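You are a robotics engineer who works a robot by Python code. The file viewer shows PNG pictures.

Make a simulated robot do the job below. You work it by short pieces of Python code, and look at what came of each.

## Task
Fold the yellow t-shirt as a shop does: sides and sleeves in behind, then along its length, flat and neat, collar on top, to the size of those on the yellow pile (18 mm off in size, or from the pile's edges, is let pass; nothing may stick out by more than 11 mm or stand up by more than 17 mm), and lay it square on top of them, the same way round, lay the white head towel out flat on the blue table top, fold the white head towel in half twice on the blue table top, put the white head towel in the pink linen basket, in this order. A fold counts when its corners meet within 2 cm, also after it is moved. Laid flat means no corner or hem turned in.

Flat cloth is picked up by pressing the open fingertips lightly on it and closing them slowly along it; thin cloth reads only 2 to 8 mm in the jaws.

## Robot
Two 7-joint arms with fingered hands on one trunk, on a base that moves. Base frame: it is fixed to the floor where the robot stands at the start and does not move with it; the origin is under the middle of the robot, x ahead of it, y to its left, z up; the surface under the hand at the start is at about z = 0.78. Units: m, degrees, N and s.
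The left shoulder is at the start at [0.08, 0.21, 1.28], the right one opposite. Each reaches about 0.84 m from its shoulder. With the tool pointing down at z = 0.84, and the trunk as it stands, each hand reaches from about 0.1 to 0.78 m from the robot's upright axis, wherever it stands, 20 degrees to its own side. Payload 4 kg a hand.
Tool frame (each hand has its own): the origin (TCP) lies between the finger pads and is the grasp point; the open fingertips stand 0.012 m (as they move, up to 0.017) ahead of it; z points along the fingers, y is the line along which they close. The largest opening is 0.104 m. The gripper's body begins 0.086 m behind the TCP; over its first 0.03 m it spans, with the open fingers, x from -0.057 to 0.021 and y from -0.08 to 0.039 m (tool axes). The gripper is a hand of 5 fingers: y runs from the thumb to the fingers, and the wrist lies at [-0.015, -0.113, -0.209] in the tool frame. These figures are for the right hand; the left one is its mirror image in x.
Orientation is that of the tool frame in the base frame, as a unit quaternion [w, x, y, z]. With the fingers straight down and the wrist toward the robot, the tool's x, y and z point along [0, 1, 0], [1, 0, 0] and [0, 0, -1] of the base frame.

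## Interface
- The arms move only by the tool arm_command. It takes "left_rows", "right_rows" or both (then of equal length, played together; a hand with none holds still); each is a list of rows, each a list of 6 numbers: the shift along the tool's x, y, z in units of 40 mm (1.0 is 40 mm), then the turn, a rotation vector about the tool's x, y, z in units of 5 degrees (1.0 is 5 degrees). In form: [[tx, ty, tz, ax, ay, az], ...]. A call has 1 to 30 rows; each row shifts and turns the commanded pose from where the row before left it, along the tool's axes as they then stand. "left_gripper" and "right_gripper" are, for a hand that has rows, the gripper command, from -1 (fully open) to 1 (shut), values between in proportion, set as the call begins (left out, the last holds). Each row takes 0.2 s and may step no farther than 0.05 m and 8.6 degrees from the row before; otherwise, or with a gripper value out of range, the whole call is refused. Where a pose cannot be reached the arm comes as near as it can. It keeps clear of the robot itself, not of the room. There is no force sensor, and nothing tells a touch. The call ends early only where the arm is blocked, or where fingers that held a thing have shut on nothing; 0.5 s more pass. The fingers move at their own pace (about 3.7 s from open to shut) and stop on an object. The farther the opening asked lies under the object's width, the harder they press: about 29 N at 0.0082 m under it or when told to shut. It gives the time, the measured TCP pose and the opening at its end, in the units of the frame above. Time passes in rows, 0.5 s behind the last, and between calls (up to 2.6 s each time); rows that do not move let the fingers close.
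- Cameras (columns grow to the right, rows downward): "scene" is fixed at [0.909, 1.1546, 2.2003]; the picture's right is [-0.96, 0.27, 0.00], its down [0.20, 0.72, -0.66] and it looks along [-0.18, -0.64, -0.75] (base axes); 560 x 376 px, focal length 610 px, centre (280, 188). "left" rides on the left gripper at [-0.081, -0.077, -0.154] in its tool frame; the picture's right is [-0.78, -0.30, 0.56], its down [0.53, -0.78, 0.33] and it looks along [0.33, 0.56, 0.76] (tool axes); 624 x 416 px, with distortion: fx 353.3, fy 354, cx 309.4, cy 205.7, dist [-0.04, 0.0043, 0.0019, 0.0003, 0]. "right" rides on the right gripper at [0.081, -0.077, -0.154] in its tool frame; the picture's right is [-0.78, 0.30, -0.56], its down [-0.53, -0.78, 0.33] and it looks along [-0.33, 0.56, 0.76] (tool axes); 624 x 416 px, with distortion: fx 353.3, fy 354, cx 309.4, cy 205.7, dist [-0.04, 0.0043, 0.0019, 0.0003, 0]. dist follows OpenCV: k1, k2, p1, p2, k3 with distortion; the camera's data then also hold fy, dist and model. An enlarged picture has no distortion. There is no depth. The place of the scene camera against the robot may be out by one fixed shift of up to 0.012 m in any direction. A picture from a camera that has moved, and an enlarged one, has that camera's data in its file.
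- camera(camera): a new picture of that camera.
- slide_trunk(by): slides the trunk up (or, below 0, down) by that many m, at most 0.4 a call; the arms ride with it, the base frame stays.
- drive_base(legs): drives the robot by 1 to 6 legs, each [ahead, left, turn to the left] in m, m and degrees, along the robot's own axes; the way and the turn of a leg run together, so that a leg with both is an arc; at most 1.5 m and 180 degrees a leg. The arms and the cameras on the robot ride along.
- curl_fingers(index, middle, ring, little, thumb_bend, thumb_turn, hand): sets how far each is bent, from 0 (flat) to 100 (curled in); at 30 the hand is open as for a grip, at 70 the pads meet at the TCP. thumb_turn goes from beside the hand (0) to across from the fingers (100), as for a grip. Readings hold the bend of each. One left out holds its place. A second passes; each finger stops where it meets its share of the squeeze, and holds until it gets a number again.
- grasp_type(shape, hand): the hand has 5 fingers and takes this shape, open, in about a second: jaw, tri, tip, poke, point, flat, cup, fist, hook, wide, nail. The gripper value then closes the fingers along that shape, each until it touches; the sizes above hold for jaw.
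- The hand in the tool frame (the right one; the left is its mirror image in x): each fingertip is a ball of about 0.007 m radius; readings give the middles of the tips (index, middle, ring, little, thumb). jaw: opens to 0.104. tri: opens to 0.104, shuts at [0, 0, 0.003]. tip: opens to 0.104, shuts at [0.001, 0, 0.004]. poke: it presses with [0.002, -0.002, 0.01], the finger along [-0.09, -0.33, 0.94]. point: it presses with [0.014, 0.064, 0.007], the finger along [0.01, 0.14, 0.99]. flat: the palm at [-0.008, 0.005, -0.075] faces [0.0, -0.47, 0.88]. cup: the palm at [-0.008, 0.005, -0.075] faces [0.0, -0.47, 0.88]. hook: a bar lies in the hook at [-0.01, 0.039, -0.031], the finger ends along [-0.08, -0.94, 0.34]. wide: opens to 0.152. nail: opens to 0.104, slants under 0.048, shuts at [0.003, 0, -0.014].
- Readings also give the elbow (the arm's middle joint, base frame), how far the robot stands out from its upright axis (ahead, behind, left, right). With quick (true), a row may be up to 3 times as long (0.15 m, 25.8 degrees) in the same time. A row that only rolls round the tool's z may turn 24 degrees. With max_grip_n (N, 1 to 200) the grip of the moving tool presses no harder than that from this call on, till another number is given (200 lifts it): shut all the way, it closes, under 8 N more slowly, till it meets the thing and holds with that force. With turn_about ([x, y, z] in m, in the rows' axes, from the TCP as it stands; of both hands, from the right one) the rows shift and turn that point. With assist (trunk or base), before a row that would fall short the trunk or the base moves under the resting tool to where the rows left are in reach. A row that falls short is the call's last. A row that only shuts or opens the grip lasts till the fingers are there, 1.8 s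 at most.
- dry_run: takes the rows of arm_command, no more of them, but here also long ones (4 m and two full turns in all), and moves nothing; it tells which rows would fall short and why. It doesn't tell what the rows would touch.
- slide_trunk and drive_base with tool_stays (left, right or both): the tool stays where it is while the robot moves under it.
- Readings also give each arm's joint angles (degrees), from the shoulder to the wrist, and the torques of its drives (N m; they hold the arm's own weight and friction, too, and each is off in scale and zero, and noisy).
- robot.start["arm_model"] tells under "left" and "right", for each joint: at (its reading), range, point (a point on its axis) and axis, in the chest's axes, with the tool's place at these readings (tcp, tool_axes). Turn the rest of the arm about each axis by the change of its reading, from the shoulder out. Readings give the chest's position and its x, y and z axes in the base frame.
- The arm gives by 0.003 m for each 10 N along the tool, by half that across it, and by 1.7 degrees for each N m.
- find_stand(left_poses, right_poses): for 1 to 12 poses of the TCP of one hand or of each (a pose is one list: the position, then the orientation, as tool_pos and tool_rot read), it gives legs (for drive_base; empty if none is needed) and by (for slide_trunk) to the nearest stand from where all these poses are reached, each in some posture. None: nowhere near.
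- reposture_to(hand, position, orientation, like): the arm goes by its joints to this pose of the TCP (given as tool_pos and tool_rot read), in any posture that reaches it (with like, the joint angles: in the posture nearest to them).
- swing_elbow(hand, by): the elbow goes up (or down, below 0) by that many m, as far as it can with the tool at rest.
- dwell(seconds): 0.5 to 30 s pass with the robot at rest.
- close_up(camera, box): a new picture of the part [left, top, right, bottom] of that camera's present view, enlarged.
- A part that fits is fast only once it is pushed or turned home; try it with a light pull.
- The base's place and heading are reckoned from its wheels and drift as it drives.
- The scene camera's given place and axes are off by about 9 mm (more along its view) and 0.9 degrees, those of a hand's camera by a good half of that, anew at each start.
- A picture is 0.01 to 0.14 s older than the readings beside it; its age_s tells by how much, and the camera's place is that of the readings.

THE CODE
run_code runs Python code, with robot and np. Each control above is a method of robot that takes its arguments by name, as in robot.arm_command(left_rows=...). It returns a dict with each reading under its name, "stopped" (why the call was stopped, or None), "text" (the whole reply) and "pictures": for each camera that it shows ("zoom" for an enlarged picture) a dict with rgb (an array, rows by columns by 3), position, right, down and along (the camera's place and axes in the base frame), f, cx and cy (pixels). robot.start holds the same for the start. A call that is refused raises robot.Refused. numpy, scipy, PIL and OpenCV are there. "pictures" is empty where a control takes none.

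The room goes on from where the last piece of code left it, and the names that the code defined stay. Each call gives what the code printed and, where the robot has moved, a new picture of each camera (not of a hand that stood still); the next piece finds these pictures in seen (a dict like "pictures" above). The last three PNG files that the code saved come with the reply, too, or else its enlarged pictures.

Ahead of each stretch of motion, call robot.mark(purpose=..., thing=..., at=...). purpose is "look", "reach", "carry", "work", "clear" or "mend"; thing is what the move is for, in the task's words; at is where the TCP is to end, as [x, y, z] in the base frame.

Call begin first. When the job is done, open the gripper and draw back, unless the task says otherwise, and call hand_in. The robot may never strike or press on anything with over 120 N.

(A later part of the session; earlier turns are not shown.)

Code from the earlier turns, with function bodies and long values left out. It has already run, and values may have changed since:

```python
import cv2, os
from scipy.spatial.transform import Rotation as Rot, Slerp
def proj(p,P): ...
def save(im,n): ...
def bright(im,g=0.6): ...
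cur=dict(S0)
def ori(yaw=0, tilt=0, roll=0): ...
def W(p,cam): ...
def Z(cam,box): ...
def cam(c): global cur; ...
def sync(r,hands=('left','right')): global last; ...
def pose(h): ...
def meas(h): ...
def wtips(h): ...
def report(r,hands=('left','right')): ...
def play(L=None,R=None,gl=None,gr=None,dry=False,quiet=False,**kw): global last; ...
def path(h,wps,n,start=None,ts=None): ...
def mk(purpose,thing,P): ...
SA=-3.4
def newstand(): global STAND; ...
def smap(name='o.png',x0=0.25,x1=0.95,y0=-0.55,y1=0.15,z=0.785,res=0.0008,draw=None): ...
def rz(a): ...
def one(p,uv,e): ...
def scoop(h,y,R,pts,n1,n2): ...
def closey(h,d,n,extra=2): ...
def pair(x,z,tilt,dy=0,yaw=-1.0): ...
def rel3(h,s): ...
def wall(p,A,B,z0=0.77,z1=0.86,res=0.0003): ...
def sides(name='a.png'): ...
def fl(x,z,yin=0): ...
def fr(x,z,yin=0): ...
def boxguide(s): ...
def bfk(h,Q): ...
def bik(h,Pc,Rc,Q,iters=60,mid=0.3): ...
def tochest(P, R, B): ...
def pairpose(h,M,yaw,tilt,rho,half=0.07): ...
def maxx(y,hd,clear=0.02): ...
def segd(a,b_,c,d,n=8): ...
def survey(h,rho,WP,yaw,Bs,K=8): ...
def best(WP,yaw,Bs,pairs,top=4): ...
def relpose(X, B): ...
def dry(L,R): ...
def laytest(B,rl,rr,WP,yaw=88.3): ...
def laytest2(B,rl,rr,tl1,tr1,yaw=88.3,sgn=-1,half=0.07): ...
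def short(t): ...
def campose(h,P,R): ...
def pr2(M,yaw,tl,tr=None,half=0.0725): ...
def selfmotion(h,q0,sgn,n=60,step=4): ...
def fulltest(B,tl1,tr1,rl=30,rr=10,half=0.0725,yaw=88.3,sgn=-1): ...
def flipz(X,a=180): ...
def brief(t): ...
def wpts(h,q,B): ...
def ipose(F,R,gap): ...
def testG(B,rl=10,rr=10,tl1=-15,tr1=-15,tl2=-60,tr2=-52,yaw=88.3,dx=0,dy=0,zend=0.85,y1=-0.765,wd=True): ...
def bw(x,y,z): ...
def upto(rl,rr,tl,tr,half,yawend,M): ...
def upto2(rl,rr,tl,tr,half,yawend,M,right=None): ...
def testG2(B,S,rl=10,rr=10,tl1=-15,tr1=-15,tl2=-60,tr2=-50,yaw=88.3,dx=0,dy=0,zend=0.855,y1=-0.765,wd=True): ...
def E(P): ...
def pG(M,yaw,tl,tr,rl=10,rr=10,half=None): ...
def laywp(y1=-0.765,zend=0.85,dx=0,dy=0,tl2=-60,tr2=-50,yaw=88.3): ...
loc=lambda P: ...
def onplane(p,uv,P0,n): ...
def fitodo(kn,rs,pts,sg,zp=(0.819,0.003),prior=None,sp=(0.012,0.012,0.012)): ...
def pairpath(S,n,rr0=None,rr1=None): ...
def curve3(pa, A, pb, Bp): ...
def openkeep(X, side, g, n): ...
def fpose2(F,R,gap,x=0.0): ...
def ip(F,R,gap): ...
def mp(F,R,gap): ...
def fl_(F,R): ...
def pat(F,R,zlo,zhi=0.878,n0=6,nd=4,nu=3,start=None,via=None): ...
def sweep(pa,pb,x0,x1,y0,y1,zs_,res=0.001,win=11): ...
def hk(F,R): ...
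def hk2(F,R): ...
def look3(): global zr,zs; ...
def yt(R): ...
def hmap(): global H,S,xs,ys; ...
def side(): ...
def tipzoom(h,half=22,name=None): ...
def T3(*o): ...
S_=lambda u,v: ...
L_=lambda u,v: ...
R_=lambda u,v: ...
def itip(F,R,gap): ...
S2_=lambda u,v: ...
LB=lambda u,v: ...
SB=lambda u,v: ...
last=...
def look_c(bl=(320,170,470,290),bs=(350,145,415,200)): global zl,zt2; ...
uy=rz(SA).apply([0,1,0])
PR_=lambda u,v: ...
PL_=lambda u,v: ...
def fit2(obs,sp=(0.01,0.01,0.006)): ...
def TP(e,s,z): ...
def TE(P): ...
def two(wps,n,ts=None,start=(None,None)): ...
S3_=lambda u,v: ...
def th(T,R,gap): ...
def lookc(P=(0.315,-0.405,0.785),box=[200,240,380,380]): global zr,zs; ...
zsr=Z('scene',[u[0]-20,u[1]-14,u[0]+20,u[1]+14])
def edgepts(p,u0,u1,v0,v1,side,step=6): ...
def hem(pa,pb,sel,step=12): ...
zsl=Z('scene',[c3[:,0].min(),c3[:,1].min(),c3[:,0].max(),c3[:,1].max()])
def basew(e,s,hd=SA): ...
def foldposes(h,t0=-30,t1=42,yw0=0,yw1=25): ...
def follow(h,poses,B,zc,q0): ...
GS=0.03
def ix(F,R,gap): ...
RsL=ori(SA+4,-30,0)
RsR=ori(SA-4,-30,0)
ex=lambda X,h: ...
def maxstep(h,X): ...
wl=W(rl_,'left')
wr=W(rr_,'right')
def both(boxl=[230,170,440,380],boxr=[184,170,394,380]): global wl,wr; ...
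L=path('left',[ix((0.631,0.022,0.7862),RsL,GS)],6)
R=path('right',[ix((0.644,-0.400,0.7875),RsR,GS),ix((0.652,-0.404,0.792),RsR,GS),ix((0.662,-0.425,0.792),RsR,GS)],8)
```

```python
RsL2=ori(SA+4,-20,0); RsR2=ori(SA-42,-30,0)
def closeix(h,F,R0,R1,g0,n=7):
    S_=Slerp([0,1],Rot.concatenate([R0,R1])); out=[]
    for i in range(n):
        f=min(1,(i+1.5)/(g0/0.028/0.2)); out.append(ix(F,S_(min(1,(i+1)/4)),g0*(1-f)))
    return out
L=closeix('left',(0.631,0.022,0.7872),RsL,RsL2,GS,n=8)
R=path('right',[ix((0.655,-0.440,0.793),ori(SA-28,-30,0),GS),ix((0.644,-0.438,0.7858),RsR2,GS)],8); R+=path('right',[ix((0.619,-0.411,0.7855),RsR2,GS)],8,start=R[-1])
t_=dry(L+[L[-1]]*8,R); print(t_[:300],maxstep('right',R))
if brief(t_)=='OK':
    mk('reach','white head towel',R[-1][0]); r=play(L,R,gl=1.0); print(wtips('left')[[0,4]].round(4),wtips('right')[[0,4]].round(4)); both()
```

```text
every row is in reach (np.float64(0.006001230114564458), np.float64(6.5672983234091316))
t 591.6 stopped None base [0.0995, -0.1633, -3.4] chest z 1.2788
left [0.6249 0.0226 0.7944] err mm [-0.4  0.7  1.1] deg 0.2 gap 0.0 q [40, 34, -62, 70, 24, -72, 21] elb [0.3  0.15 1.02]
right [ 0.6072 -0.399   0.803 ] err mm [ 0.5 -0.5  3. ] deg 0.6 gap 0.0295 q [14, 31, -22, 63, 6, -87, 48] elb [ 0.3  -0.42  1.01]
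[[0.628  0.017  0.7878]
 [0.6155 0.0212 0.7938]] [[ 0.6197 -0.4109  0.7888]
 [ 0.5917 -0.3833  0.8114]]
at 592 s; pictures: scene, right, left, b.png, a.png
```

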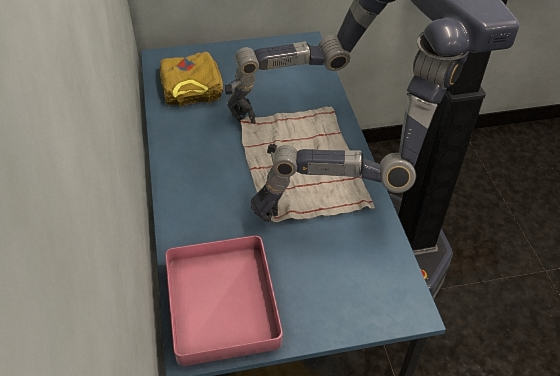

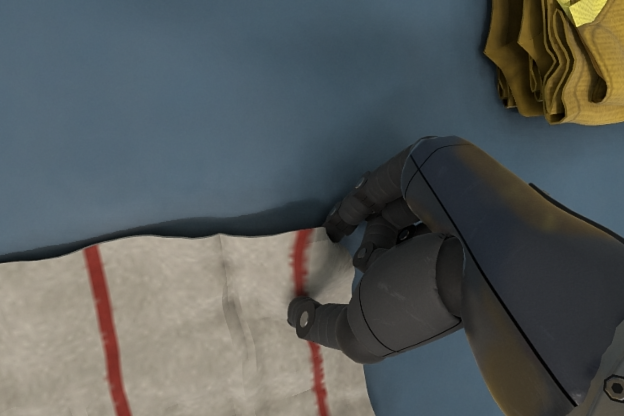

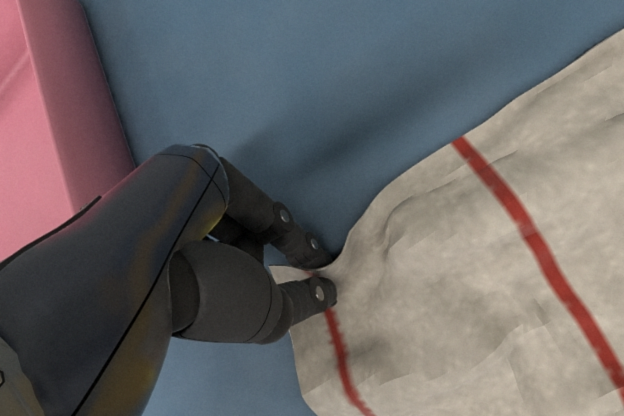

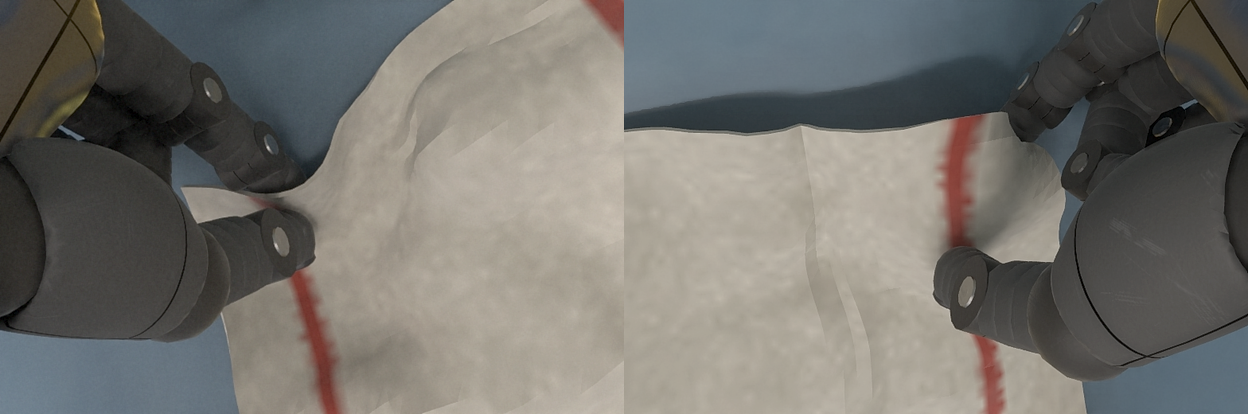

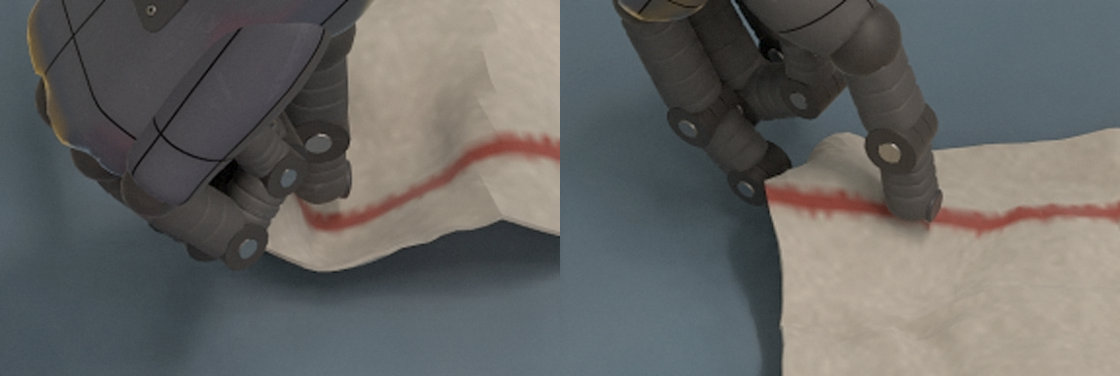

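```python
wr=Z('right',[280,195,385,275]); save(cv2.resize(bright(wr['rgb'],0.6),None,fx=2,fy=2,interpolation=cv2.INTER_CUBIC),'b.png')
u=proj(W(cur['scene'],'scene'),np.array([0.62,-0.408,0.795])); zsr=Z('scene',[u[0]-14,u[1]-10,u[0]+14,u[1]+10]); im=bright(zsr['rgb'],0.6).copy()
q_=proj(zsr,wtips('right')[0]); cv2.circle(im,tuple(int(round(v)) for v in q_),int(0.007*zsr['f']/2.12),(255,0,0),1)
save(cv2.resize(im,None,fx=2,fy=2,interpolation=cv2.INTER_CUBIC),'a.png'); print(proj(wr,wtips('right')[0])*2,last['right_fingertips'])
zl=Z('left',[500,0,624,90]); print(proj(W(cur['left'],'left'),wtips('right')[0]))
```

```text
[546.26105498 459.60689947] [[0.0004, 0.022, 0.0039], [-0.0089, -0.0034, -0.047], [-0.0248, -0.0075, -0.0545], [-0.0369, -0.0078, -0.0622], [0.0001, -0.0233, 0.0036]]
[717.61527881 -45.18535176]
at 592 s; pictures: b.png, a.png
```

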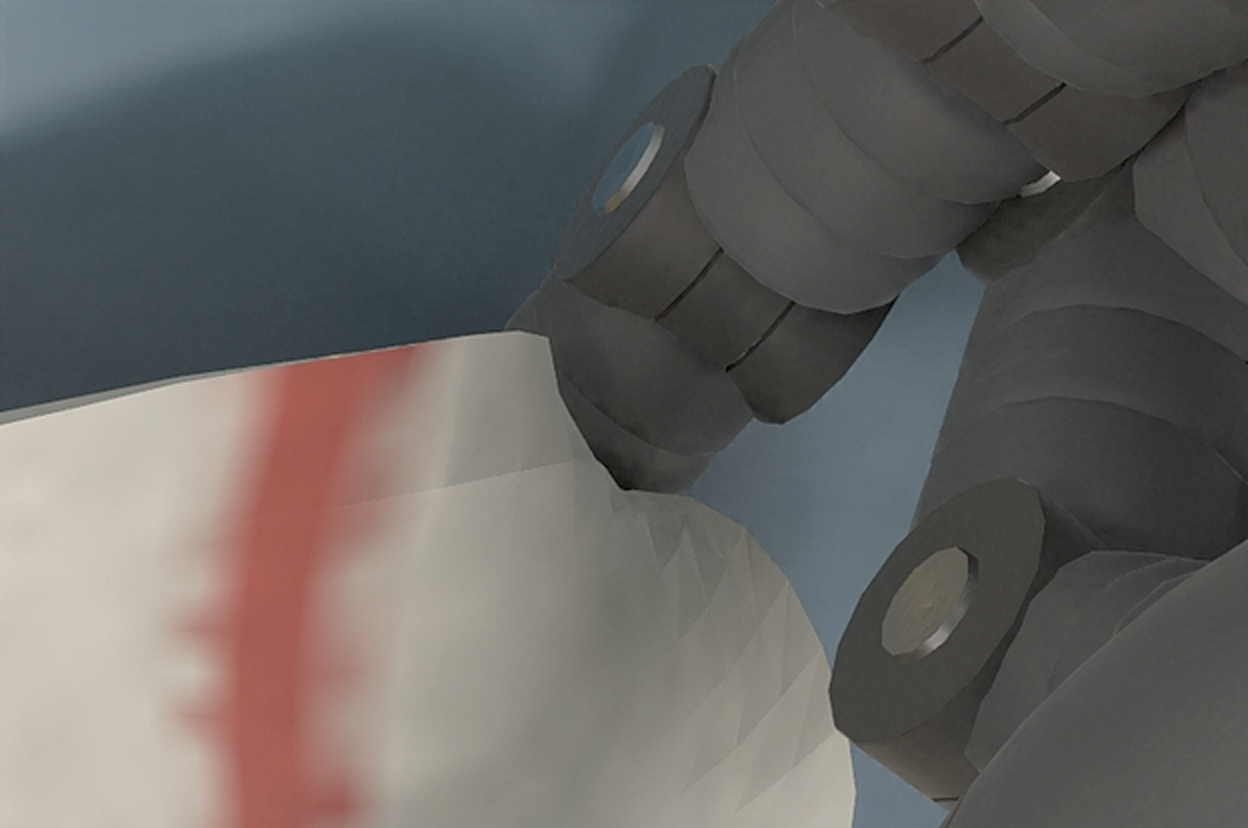

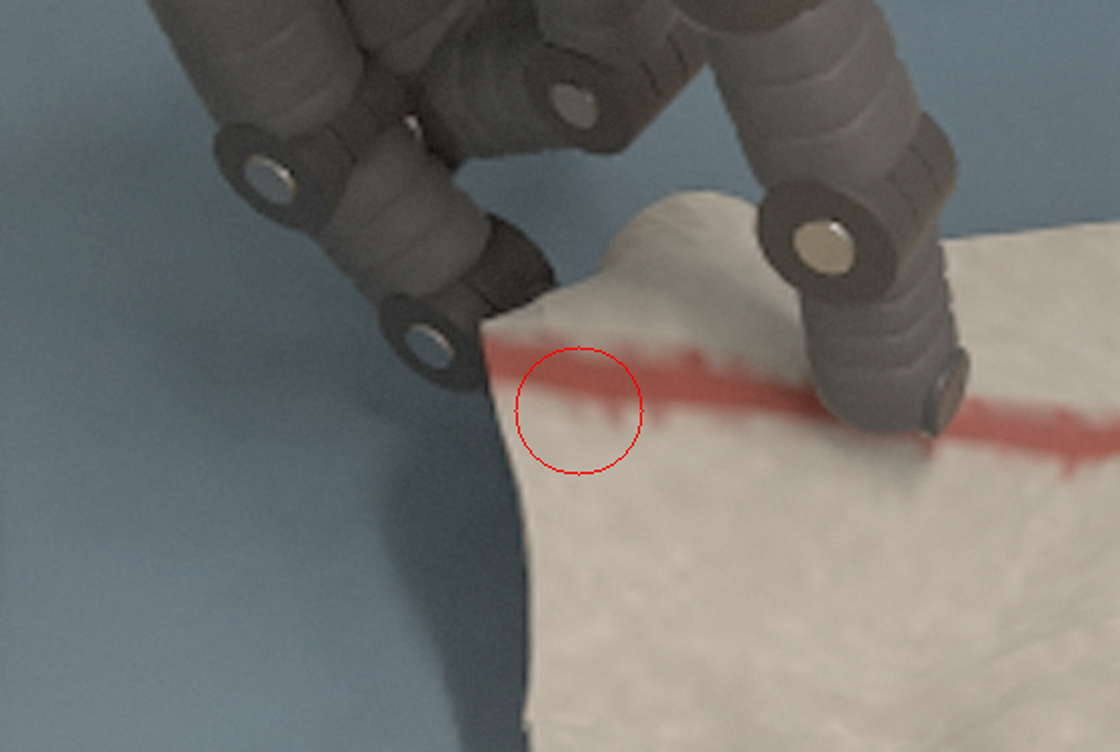

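```python
R=closeix('right',(0.619,-0.411,0.7875),RsR2,RsR2,GS,n=8)
mk('reach','white head towel',R[-1][0]); r=play(None,R,gr=1.0,quiet=True)
PL,RL_=pose('left'); PR,RR_=pose('right')
L=path('left',[(PL+[-0.012,0.001,0.04],rigid_R:=Rot.from_rotvec(uy*np.radians(-6))*RL_)],6); R=path('right',[(PR+[-0.010,0.0,0.04],Rot.from_rotvec(uy*np.radians(-10))*RR_)],6)
print(yt(L[-1][1]),yt(R[-1][1]))
mk('work','white head towel',L[-1][0]); r=play(L,R); print(wtips('left')[[0,4]].round(4),wtips('right')[[0,4]].round(4)); both()
```

```text
(np.float64(0.5), np.float64(-14.0), array([-0. , -0.4,  0. ])) (np.float64(-42.2), np.float64(-22.4), array([ 0. ,  7.2, -0. ]))
t 595.4 stopped None base [0.0995, -0.1633, -3.4] chest z 1.2793
left [0.6131 0.0236 0.8336] err mm [-0.2  0.7  0.3] deg 0.2 gap 0.0 q [49, 29, -65, 84, 19, -75, 21] elb [0.27 0.16 1.01]
right [ 0.6053 -0.4071  0.8356] err mm [-0.5  0.6  1.1] deg 0.2 gap 0.0 q [17, 24, -21, 78, 3, -85, 46] elb [ 0.26 -0.42  1.  ]
[[0.6181 0.0179 0.8273]
 [0.6041 0.0226 0.8312]] [[ 0.6077 -0.4048  0.8313]
 [ 0.5972 -0.4144  0.8336]]
at 596 s; pictures: scene, right, left, b.png, a.png
```

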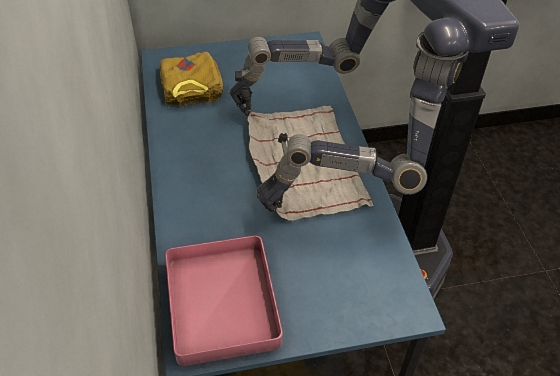

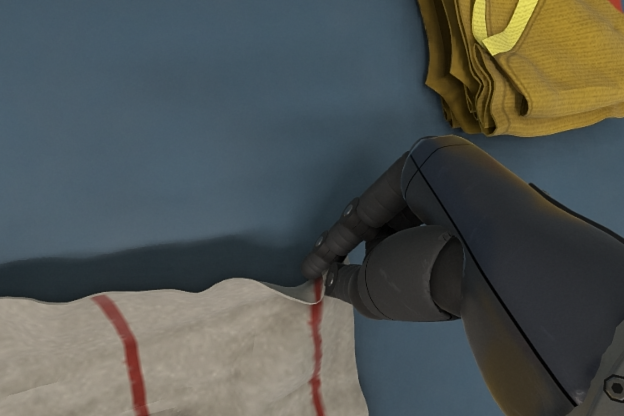

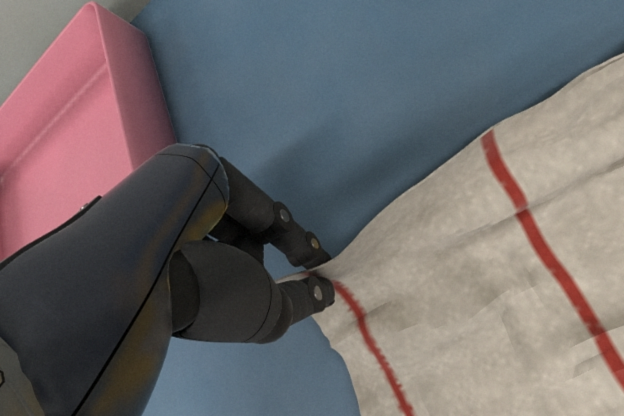

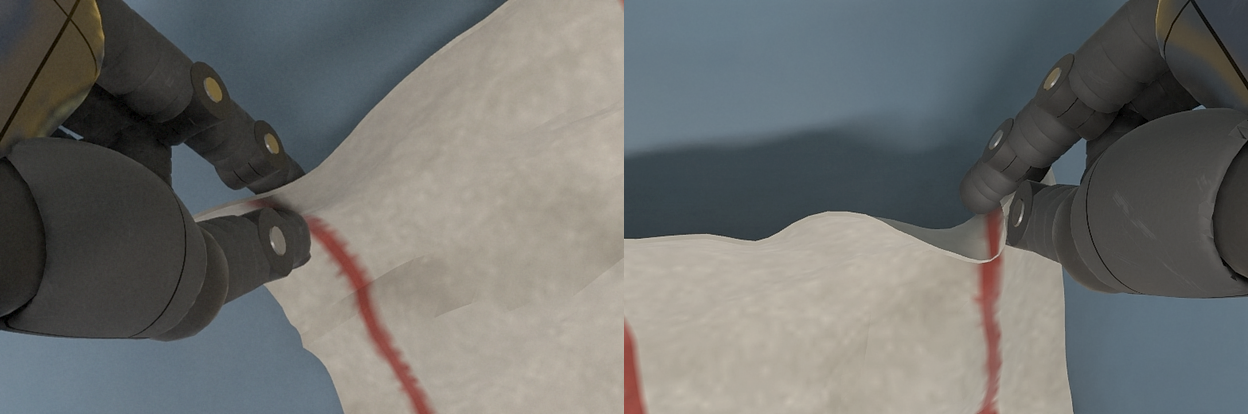

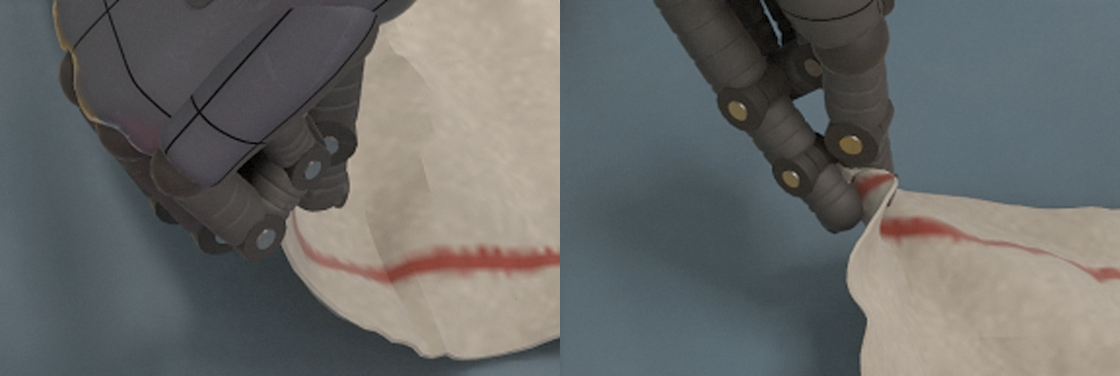

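```python
wr=Z('right',[250,225,385,330]); save(cv2.resize(bright(wr['rgb'],0.6),None,fx=2,fy=2,interpolation=cv2.INTER_CUBIC),'b.png')
u=proj(W(cur['scene'],'scene'),np.array([0.603,-0.408,0.832])); zsr=Z('scene',[u[0]-14,u[1]-10,u[0]+14,u[1]+10]); im=bright(zsr['rgb'],0.6).copy()
save(cv2.resize(im,None,fx=2,fy=2,interpolation=cv2.INTER_CUBIC),'a.png'); print(last['right_fingertips'],last['right_bend'],last['left_fingertips'],last['left_bend'])
smap('o.png',0.22,0.78,-0.52,0.14,z=0.785,res=0.0006);
```

```text
[[0.0028, 0.0018, 0.0043], [-0.0089, -0.0022, -0.0566], [-0.0255, -0.0039, -0.066], [-0.037, -0.0051, -0.0714], [-0.0111, -0.0003, 0.0009]] [71.0, 100.0, 100.0, 100.0, 70.0, 100.0] [[-0.0057, 0.0064, 0.0049], [0.0092, -0.0018, -0.0587], [0.0249, -0.004, -0.0662], [0.0365, -0.0063, -0.0706], [-0.0009, -0.0081, 0.0045]] [67.0, 100.0, 100.0, 100.0, 70.0, 100.0]
at 596 s; pictures: b.png, a.png, o.png
```

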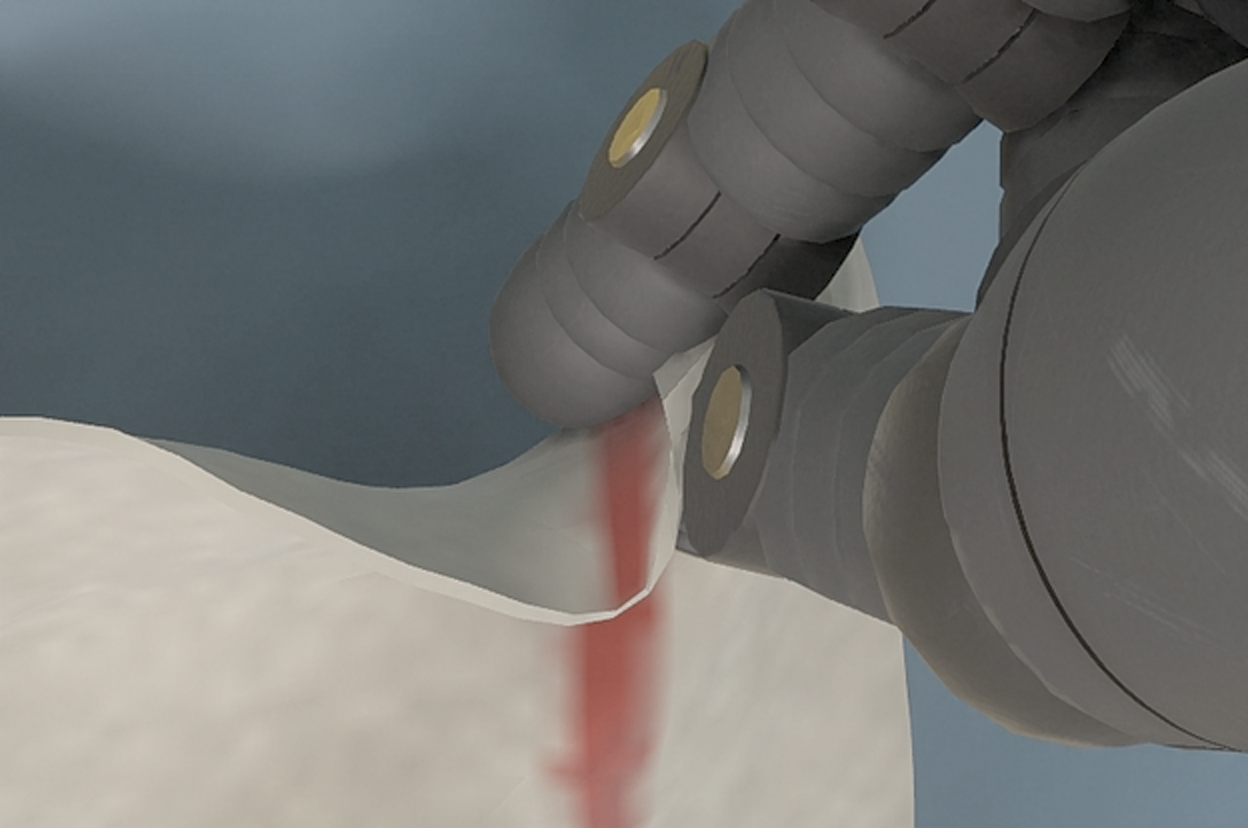

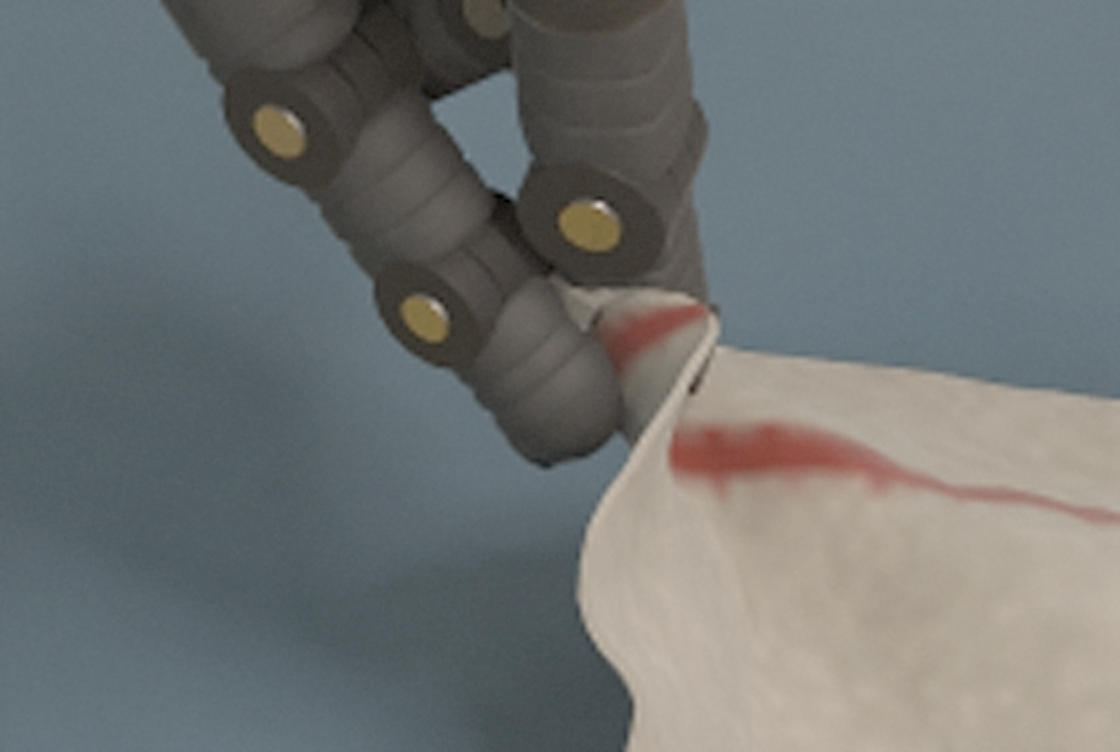

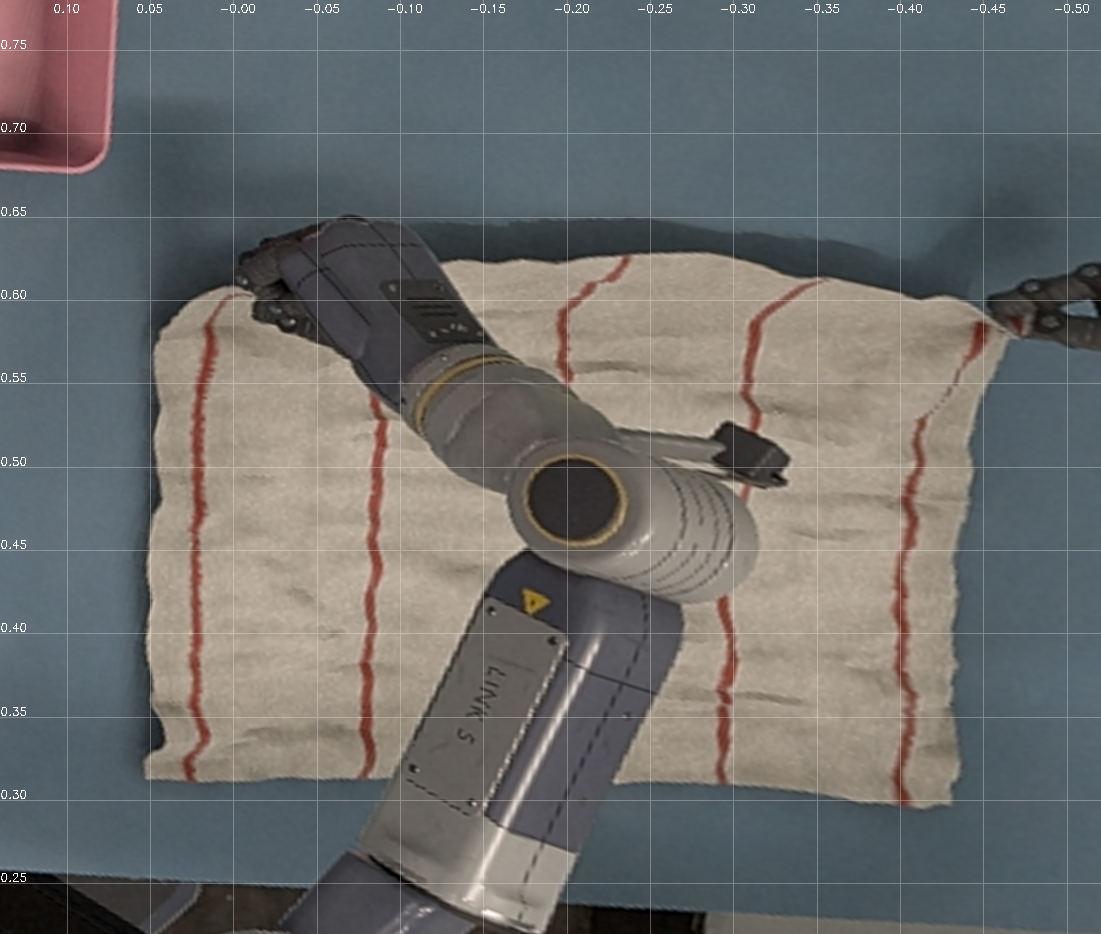

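```python
PL,RL0=pose('left'); PR,RR0=pose('right'); print(TE(PL),TE(PR))
sL=TE(PL)[1]+0.001; sR=TE(PR)[1]-0.002
pit=lambda a:Rot.from_rotvec(uy*np.radians(-a))
def fl1(e,z,a): return (TP(e,sL,z),pit(a)*RL0)
def fr1(e,z,a,yw): return (TP(e,sR,z),pit(a)*rz(yw)*RR0)
L=path('left',[fl1(0.335,0.865,10),fl1(0.295,0.885,24)],8); R=path('right',[fr1(0.345,0.865,10,-8),fr1(0.305,0.885,24,-18)],8)
t_=dry(L,R); print(t_[:300])
if brief(t_)=='OK':
    mk('work','white head towel',TP(0.08,sL,0.81)); r=play(L,R)
    r=robot.drive_base(legs=[[-0.165,0,0]]); sync(r); newstand(); report(r); print(TE(pose('left')[0]),TE(pose('right')[0]))
    cam('scene'); smap('o.png',0.22,0.78,-0.52,0.14,z=0.785,res=0.0006);
```

```text
[0.36457671 0.21493986 0.83333598] [ 0.3826524  -0.21541354  0.8345409 ]
every row is in reach
t 597.6 stopped None base [0.0995, -0.1633, -3.4] chest z 1.279
left [0.5438 0.0281 0.8853] err mm [-0.1  0.1  0.3] deg 0.4 gap 0.0 q [75, -25, -50, 115, 6, -57, -32] elb [ 0.13 -0.08  1.01]
right [ 0.5274 -0.4051  0.8862] err mm [-0.7  0.1  1.2] deg 0.2 gap 0.0 q [21, -10, -18, 114, -11, -67, 60] elb [ 0.1  -0.36  0.99]
t 599.7 stopped None base [-0.063, -0.1529, -3.4] chest z 1.279
left [0.3803 0.0377 0.8854] err mm [0. 0. 0.] deg 0.0 gap 0.0 q [75, -25, -50, 115, 6, -57, -32] elb [-0.03 -0.08  1.01]
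right [ 0.3643 -0.3954  0.8865] err mm [0. 0. 0.] deg 0.0 gap 0.0 q [21, -10, -18, 114, -11, -67, 60] elb [-0.06 -0.34  0.99]
[0.13111234 0.21587143 0.8854    ] [ 0.14087168 -0.21742529  0.8865    ]
at 600 s; pictures: scene, right, left, o.png
```

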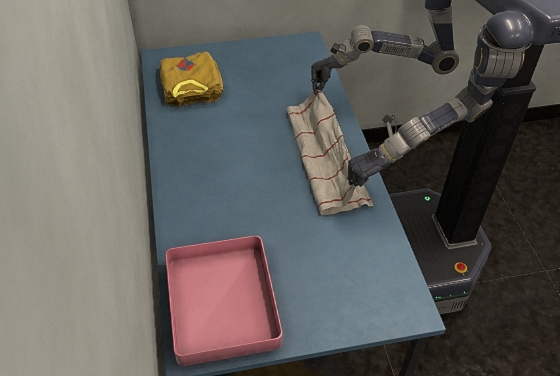

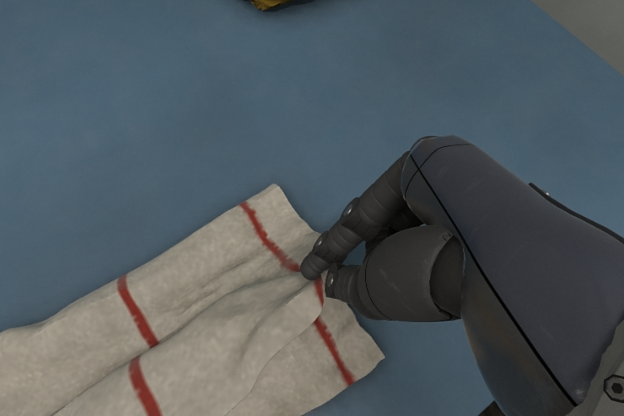

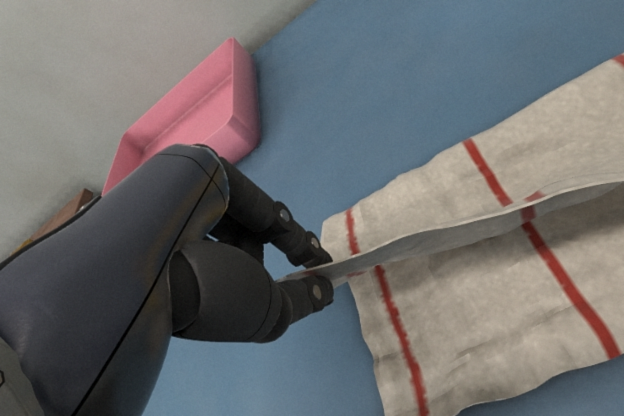

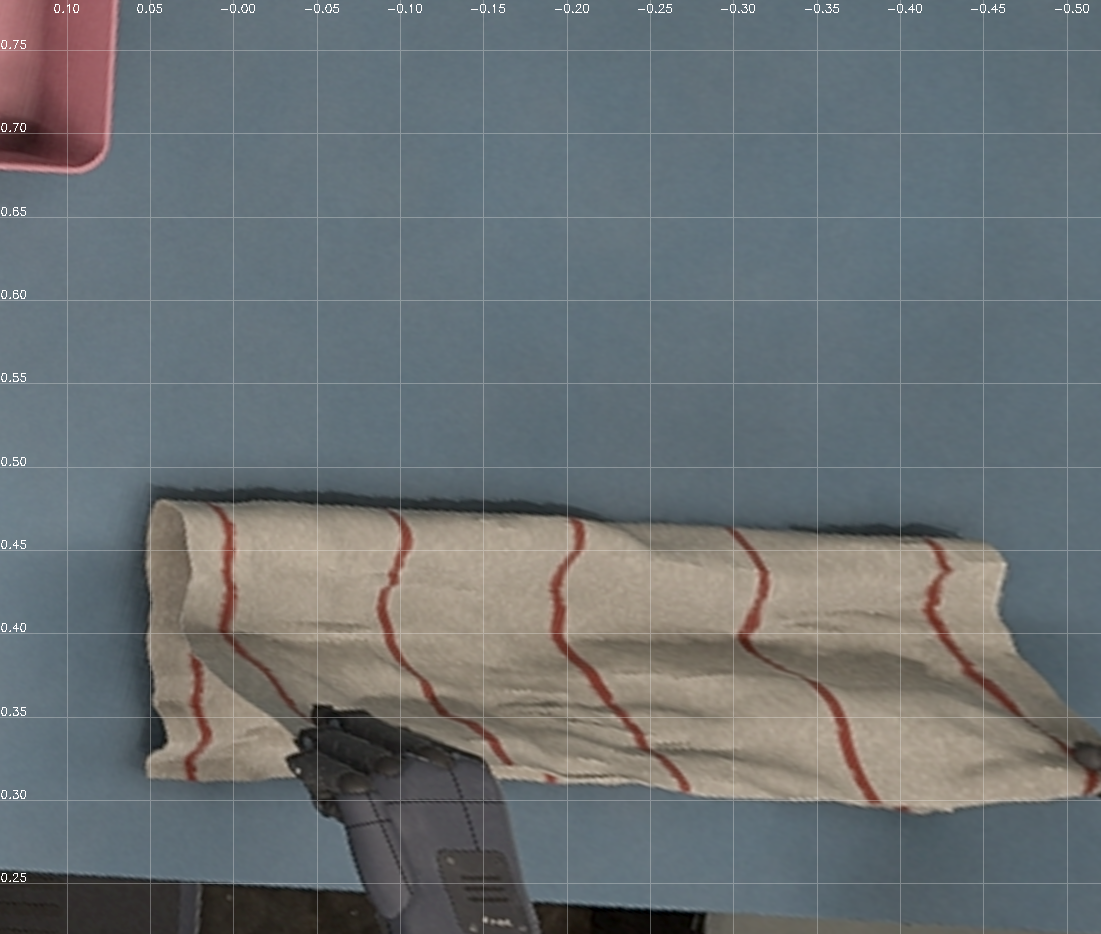

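```python
import inspect
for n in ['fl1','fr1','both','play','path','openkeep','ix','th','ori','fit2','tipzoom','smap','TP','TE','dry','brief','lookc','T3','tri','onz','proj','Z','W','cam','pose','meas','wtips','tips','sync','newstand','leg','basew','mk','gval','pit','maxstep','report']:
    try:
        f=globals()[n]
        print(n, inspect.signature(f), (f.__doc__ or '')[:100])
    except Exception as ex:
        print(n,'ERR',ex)
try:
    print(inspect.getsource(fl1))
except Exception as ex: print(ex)
both()
```

```text
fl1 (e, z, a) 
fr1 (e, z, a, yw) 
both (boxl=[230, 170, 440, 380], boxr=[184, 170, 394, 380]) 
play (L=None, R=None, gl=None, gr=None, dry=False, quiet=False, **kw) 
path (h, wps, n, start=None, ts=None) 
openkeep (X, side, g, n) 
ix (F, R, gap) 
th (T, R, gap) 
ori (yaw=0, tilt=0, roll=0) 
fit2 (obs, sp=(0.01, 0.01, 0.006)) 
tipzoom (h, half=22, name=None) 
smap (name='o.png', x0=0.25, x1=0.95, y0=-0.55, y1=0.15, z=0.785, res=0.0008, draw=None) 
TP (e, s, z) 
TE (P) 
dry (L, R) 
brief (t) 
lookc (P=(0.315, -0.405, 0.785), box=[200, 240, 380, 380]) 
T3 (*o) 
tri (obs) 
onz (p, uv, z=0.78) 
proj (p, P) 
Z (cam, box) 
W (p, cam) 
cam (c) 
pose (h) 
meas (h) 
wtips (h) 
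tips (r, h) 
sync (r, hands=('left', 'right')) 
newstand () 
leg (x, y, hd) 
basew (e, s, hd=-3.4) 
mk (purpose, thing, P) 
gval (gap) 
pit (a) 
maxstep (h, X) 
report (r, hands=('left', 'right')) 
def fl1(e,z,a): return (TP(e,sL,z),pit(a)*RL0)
at 600 s; pictures: b.png, a.png
```

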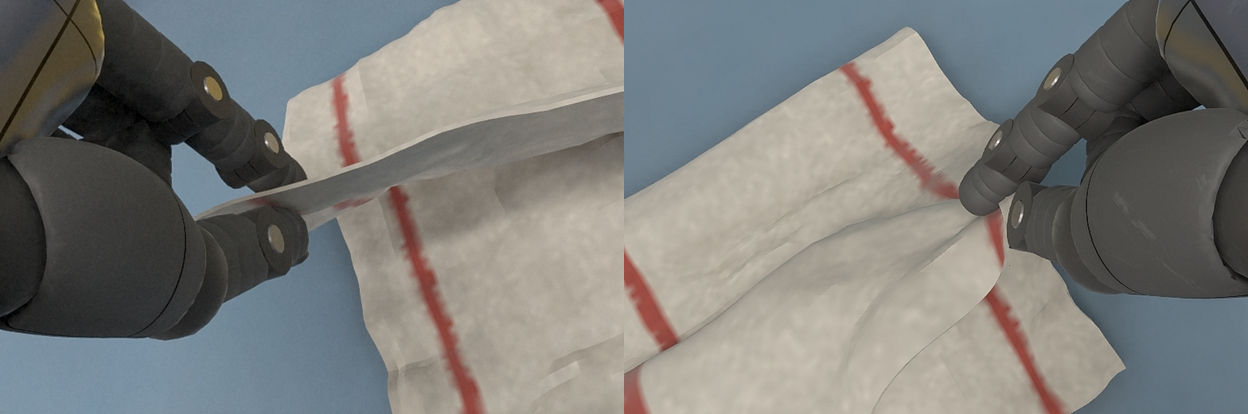

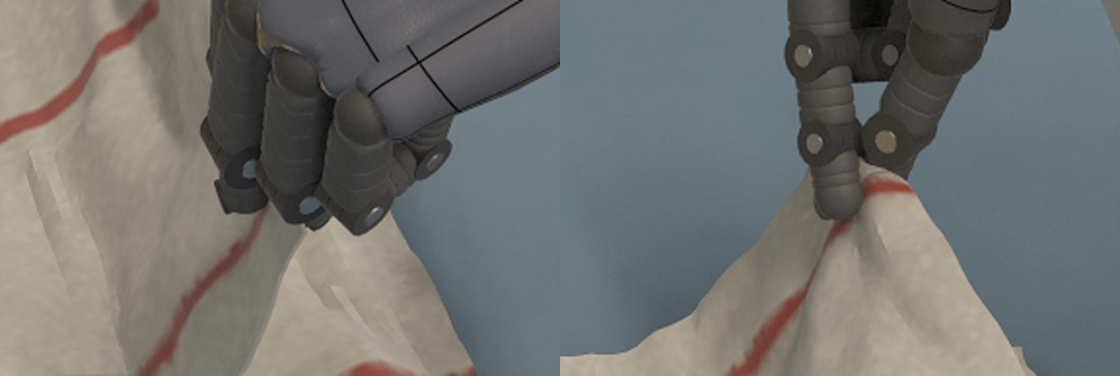

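```python
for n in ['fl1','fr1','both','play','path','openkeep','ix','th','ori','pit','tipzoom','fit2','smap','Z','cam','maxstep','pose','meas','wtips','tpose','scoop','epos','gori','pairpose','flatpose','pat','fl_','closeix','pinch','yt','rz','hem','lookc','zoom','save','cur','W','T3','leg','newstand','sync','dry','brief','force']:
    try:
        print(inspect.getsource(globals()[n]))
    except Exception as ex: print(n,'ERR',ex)
cam('scene')
Z('scene',[200,100,440,300])
```

```text
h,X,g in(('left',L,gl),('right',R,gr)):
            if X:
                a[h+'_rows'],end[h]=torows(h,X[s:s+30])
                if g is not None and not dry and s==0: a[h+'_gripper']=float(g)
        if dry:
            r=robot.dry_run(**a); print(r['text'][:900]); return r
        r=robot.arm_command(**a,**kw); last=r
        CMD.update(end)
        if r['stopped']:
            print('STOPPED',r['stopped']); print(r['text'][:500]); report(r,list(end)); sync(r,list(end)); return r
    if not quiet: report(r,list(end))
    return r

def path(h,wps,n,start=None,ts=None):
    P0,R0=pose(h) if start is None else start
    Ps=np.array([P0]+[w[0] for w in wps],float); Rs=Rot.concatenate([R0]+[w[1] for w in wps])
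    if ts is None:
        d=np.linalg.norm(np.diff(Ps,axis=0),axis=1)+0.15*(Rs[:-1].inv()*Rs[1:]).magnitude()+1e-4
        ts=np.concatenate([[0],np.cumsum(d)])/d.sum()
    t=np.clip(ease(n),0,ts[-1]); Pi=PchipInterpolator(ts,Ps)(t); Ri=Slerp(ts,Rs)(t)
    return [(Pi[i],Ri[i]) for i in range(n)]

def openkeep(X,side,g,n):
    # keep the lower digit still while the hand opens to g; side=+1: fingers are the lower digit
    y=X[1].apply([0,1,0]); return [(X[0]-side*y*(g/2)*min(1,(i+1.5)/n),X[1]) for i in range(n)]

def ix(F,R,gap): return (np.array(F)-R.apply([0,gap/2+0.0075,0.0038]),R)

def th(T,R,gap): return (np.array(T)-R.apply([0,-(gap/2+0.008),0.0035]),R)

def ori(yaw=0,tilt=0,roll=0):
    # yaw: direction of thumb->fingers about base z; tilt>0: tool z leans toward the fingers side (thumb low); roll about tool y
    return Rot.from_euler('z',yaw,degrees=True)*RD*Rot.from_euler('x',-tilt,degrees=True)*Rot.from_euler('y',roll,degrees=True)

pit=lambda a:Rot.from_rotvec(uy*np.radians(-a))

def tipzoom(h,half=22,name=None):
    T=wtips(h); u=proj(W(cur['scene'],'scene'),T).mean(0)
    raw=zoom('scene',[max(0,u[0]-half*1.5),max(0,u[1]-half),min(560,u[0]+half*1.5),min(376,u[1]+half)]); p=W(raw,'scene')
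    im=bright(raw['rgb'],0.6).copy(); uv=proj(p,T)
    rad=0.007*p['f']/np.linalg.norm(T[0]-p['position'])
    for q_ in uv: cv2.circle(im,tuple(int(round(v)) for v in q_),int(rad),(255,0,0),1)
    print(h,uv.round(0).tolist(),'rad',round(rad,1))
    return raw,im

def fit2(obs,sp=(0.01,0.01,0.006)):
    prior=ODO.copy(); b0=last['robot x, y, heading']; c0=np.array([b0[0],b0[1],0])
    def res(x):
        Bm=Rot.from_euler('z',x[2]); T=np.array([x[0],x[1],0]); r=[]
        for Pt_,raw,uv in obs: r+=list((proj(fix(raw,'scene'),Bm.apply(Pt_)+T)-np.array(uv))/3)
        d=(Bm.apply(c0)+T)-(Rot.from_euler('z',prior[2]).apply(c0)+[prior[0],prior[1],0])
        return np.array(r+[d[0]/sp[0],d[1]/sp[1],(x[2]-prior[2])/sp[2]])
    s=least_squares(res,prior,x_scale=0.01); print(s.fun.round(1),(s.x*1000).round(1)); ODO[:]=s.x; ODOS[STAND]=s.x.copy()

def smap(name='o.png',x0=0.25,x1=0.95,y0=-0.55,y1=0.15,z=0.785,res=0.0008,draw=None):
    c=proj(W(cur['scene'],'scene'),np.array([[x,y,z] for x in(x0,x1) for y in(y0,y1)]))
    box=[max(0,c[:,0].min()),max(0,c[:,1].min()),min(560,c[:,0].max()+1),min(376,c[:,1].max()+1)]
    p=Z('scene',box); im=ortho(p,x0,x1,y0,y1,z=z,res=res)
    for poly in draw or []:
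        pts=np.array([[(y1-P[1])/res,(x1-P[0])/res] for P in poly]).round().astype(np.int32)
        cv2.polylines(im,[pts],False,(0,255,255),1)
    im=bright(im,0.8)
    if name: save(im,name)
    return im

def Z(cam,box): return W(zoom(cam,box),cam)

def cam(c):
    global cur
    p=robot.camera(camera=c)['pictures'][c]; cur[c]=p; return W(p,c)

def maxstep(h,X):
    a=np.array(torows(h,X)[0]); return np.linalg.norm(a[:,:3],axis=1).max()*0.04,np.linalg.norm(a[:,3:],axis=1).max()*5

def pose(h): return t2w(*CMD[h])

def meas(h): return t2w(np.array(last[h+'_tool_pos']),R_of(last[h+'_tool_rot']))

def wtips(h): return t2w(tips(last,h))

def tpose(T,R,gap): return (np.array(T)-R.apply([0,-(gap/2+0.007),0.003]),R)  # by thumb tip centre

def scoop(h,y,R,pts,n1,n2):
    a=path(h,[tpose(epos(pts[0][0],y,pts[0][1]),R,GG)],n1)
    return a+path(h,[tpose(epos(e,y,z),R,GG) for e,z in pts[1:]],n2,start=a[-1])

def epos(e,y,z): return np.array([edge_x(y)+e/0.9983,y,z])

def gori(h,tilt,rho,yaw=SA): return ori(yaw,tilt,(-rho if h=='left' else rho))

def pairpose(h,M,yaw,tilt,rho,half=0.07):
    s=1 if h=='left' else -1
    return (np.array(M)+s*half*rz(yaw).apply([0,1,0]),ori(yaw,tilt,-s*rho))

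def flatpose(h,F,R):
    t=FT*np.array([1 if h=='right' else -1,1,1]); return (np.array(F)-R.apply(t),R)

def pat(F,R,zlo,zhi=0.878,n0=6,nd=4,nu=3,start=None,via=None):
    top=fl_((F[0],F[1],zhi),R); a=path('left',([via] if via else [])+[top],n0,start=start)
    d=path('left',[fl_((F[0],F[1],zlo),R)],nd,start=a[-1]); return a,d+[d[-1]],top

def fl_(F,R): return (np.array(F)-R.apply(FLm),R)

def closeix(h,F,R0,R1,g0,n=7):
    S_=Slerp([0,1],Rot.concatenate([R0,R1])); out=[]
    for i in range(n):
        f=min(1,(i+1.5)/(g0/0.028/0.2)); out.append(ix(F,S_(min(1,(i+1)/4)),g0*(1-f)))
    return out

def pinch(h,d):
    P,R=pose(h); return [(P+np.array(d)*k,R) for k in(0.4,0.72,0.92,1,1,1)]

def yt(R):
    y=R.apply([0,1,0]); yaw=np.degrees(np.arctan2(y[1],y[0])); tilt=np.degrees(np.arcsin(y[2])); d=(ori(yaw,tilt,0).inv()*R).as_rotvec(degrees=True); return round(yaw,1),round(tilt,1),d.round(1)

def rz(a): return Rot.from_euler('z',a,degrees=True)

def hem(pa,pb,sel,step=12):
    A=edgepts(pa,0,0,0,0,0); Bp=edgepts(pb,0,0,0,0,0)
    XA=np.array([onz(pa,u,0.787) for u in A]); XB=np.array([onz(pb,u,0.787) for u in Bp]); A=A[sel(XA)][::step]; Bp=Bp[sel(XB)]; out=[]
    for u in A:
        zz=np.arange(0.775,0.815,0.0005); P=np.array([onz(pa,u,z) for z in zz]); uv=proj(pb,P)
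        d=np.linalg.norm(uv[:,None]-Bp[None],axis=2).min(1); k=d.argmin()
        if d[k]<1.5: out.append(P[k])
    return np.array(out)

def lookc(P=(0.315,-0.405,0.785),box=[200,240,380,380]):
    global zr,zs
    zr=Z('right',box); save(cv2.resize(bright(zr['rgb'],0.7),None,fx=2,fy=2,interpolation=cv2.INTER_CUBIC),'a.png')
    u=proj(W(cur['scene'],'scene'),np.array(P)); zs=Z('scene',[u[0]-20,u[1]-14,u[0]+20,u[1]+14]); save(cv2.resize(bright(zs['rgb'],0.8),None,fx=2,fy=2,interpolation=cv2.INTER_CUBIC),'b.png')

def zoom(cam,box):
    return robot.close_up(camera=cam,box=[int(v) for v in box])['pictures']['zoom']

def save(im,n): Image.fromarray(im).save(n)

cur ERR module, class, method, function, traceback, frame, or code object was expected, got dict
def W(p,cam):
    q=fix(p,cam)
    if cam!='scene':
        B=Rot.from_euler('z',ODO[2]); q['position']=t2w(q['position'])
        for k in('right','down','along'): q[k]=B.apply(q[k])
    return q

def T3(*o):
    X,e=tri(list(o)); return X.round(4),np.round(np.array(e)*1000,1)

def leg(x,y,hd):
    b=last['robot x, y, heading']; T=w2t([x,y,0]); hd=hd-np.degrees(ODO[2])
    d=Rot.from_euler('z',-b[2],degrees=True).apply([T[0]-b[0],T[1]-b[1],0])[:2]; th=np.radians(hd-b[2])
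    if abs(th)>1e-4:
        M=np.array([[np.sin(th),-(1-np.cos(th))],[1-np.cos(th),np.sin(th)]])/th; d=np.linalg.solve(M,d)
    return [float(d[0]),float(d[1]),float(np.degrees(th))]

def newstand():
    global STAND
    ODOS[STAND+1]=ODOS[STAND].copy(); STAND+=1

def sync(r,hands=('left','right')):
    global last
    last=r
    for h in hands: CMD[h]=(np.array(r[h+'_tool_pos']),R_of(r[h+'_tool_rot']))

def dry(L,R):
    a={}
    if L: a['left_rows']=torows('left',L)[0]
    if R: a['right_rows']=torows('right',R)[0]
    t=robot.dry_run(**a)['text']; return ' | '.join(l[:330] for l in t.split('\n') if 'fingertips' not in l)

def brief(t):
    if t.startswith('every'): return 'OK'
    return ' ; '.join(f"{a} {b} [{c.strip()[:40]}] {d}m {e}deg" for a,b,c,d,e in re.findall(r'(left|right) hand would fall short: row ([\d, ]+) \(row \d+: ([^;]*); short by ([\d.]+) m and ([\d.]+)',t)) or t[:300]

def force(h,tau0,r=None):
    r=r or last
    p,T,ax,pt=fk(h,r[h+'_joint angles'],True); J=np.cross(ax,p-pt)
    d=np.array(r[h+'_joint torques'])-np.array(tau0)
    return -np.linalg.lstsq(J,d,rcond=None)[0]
at 600 s; pictures: 1374_zoom.png
```

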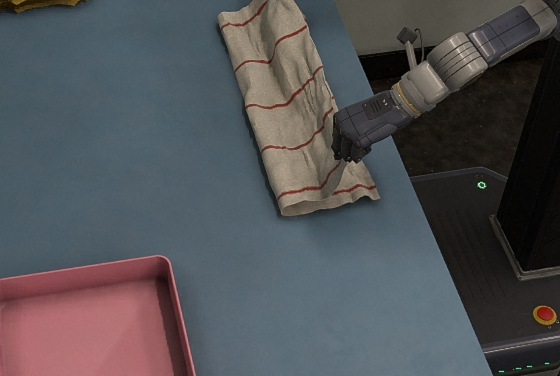

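```python
print(sL, globals().get('sR'), yt(RL0), yt(pose('left')[1]), yt(pose('right')[1]))
print(wtips('left').round(4)); print(wtips('right').round(4))
z1=Z('scene',[275,65,385,200]); save(cv2.resize(bright(z1['rgb'],0.8),None,fx=2,fy=2,interpolation=cv2.INTER_CUBIC),'a.png')
rawl,iml=tipzoom('left'); rawr,imr=tipzoom('right')
save(np.hstack([iml,imr]),'b.png')
```

```text
0.2159398617614831 -0.21741354319414058 (np.float64(0.5), np.float64(-14.0), array([-0. , -0.4, -0. ])) (np.float64(0.5), np.float64(10.1), array([ 0. , -1.9,  0. ])) (np.float64(-54.9), np.float64(-8.2), array([-0. , 27.4,  0. ]))
[[0.3874 0.0319 0.8819]
 [0.3681 0.0488 0.9425]
 [0.3646 0.0647 0.949 ]
 [0.3615 0.0764 0.9526]
 [0.3738 0.0379 0.8791]]
[[ 0.3685 -0.3941  0.8856]
 [ 0.3386 -0.4194  0.9334]
 [ 0.3226 -0.4282  0.9335]
 [ 0.3115 -0.4344  0.9332]
 [ 0.3565 -0.3987  0.8807]]
left [[206.0, 237.0], [293.0, 141.0], [321.0, 159.0], [343.0, 175.0], [248.0, 248.0]] rad 20.0
right [[225.0, 288.0], [285.0, 143.0], [316.0, 124.0], [338.0, 111.0], [250.0, 286.0]] rad 17.2
at 600 s; pictures: a.png, b.png
```

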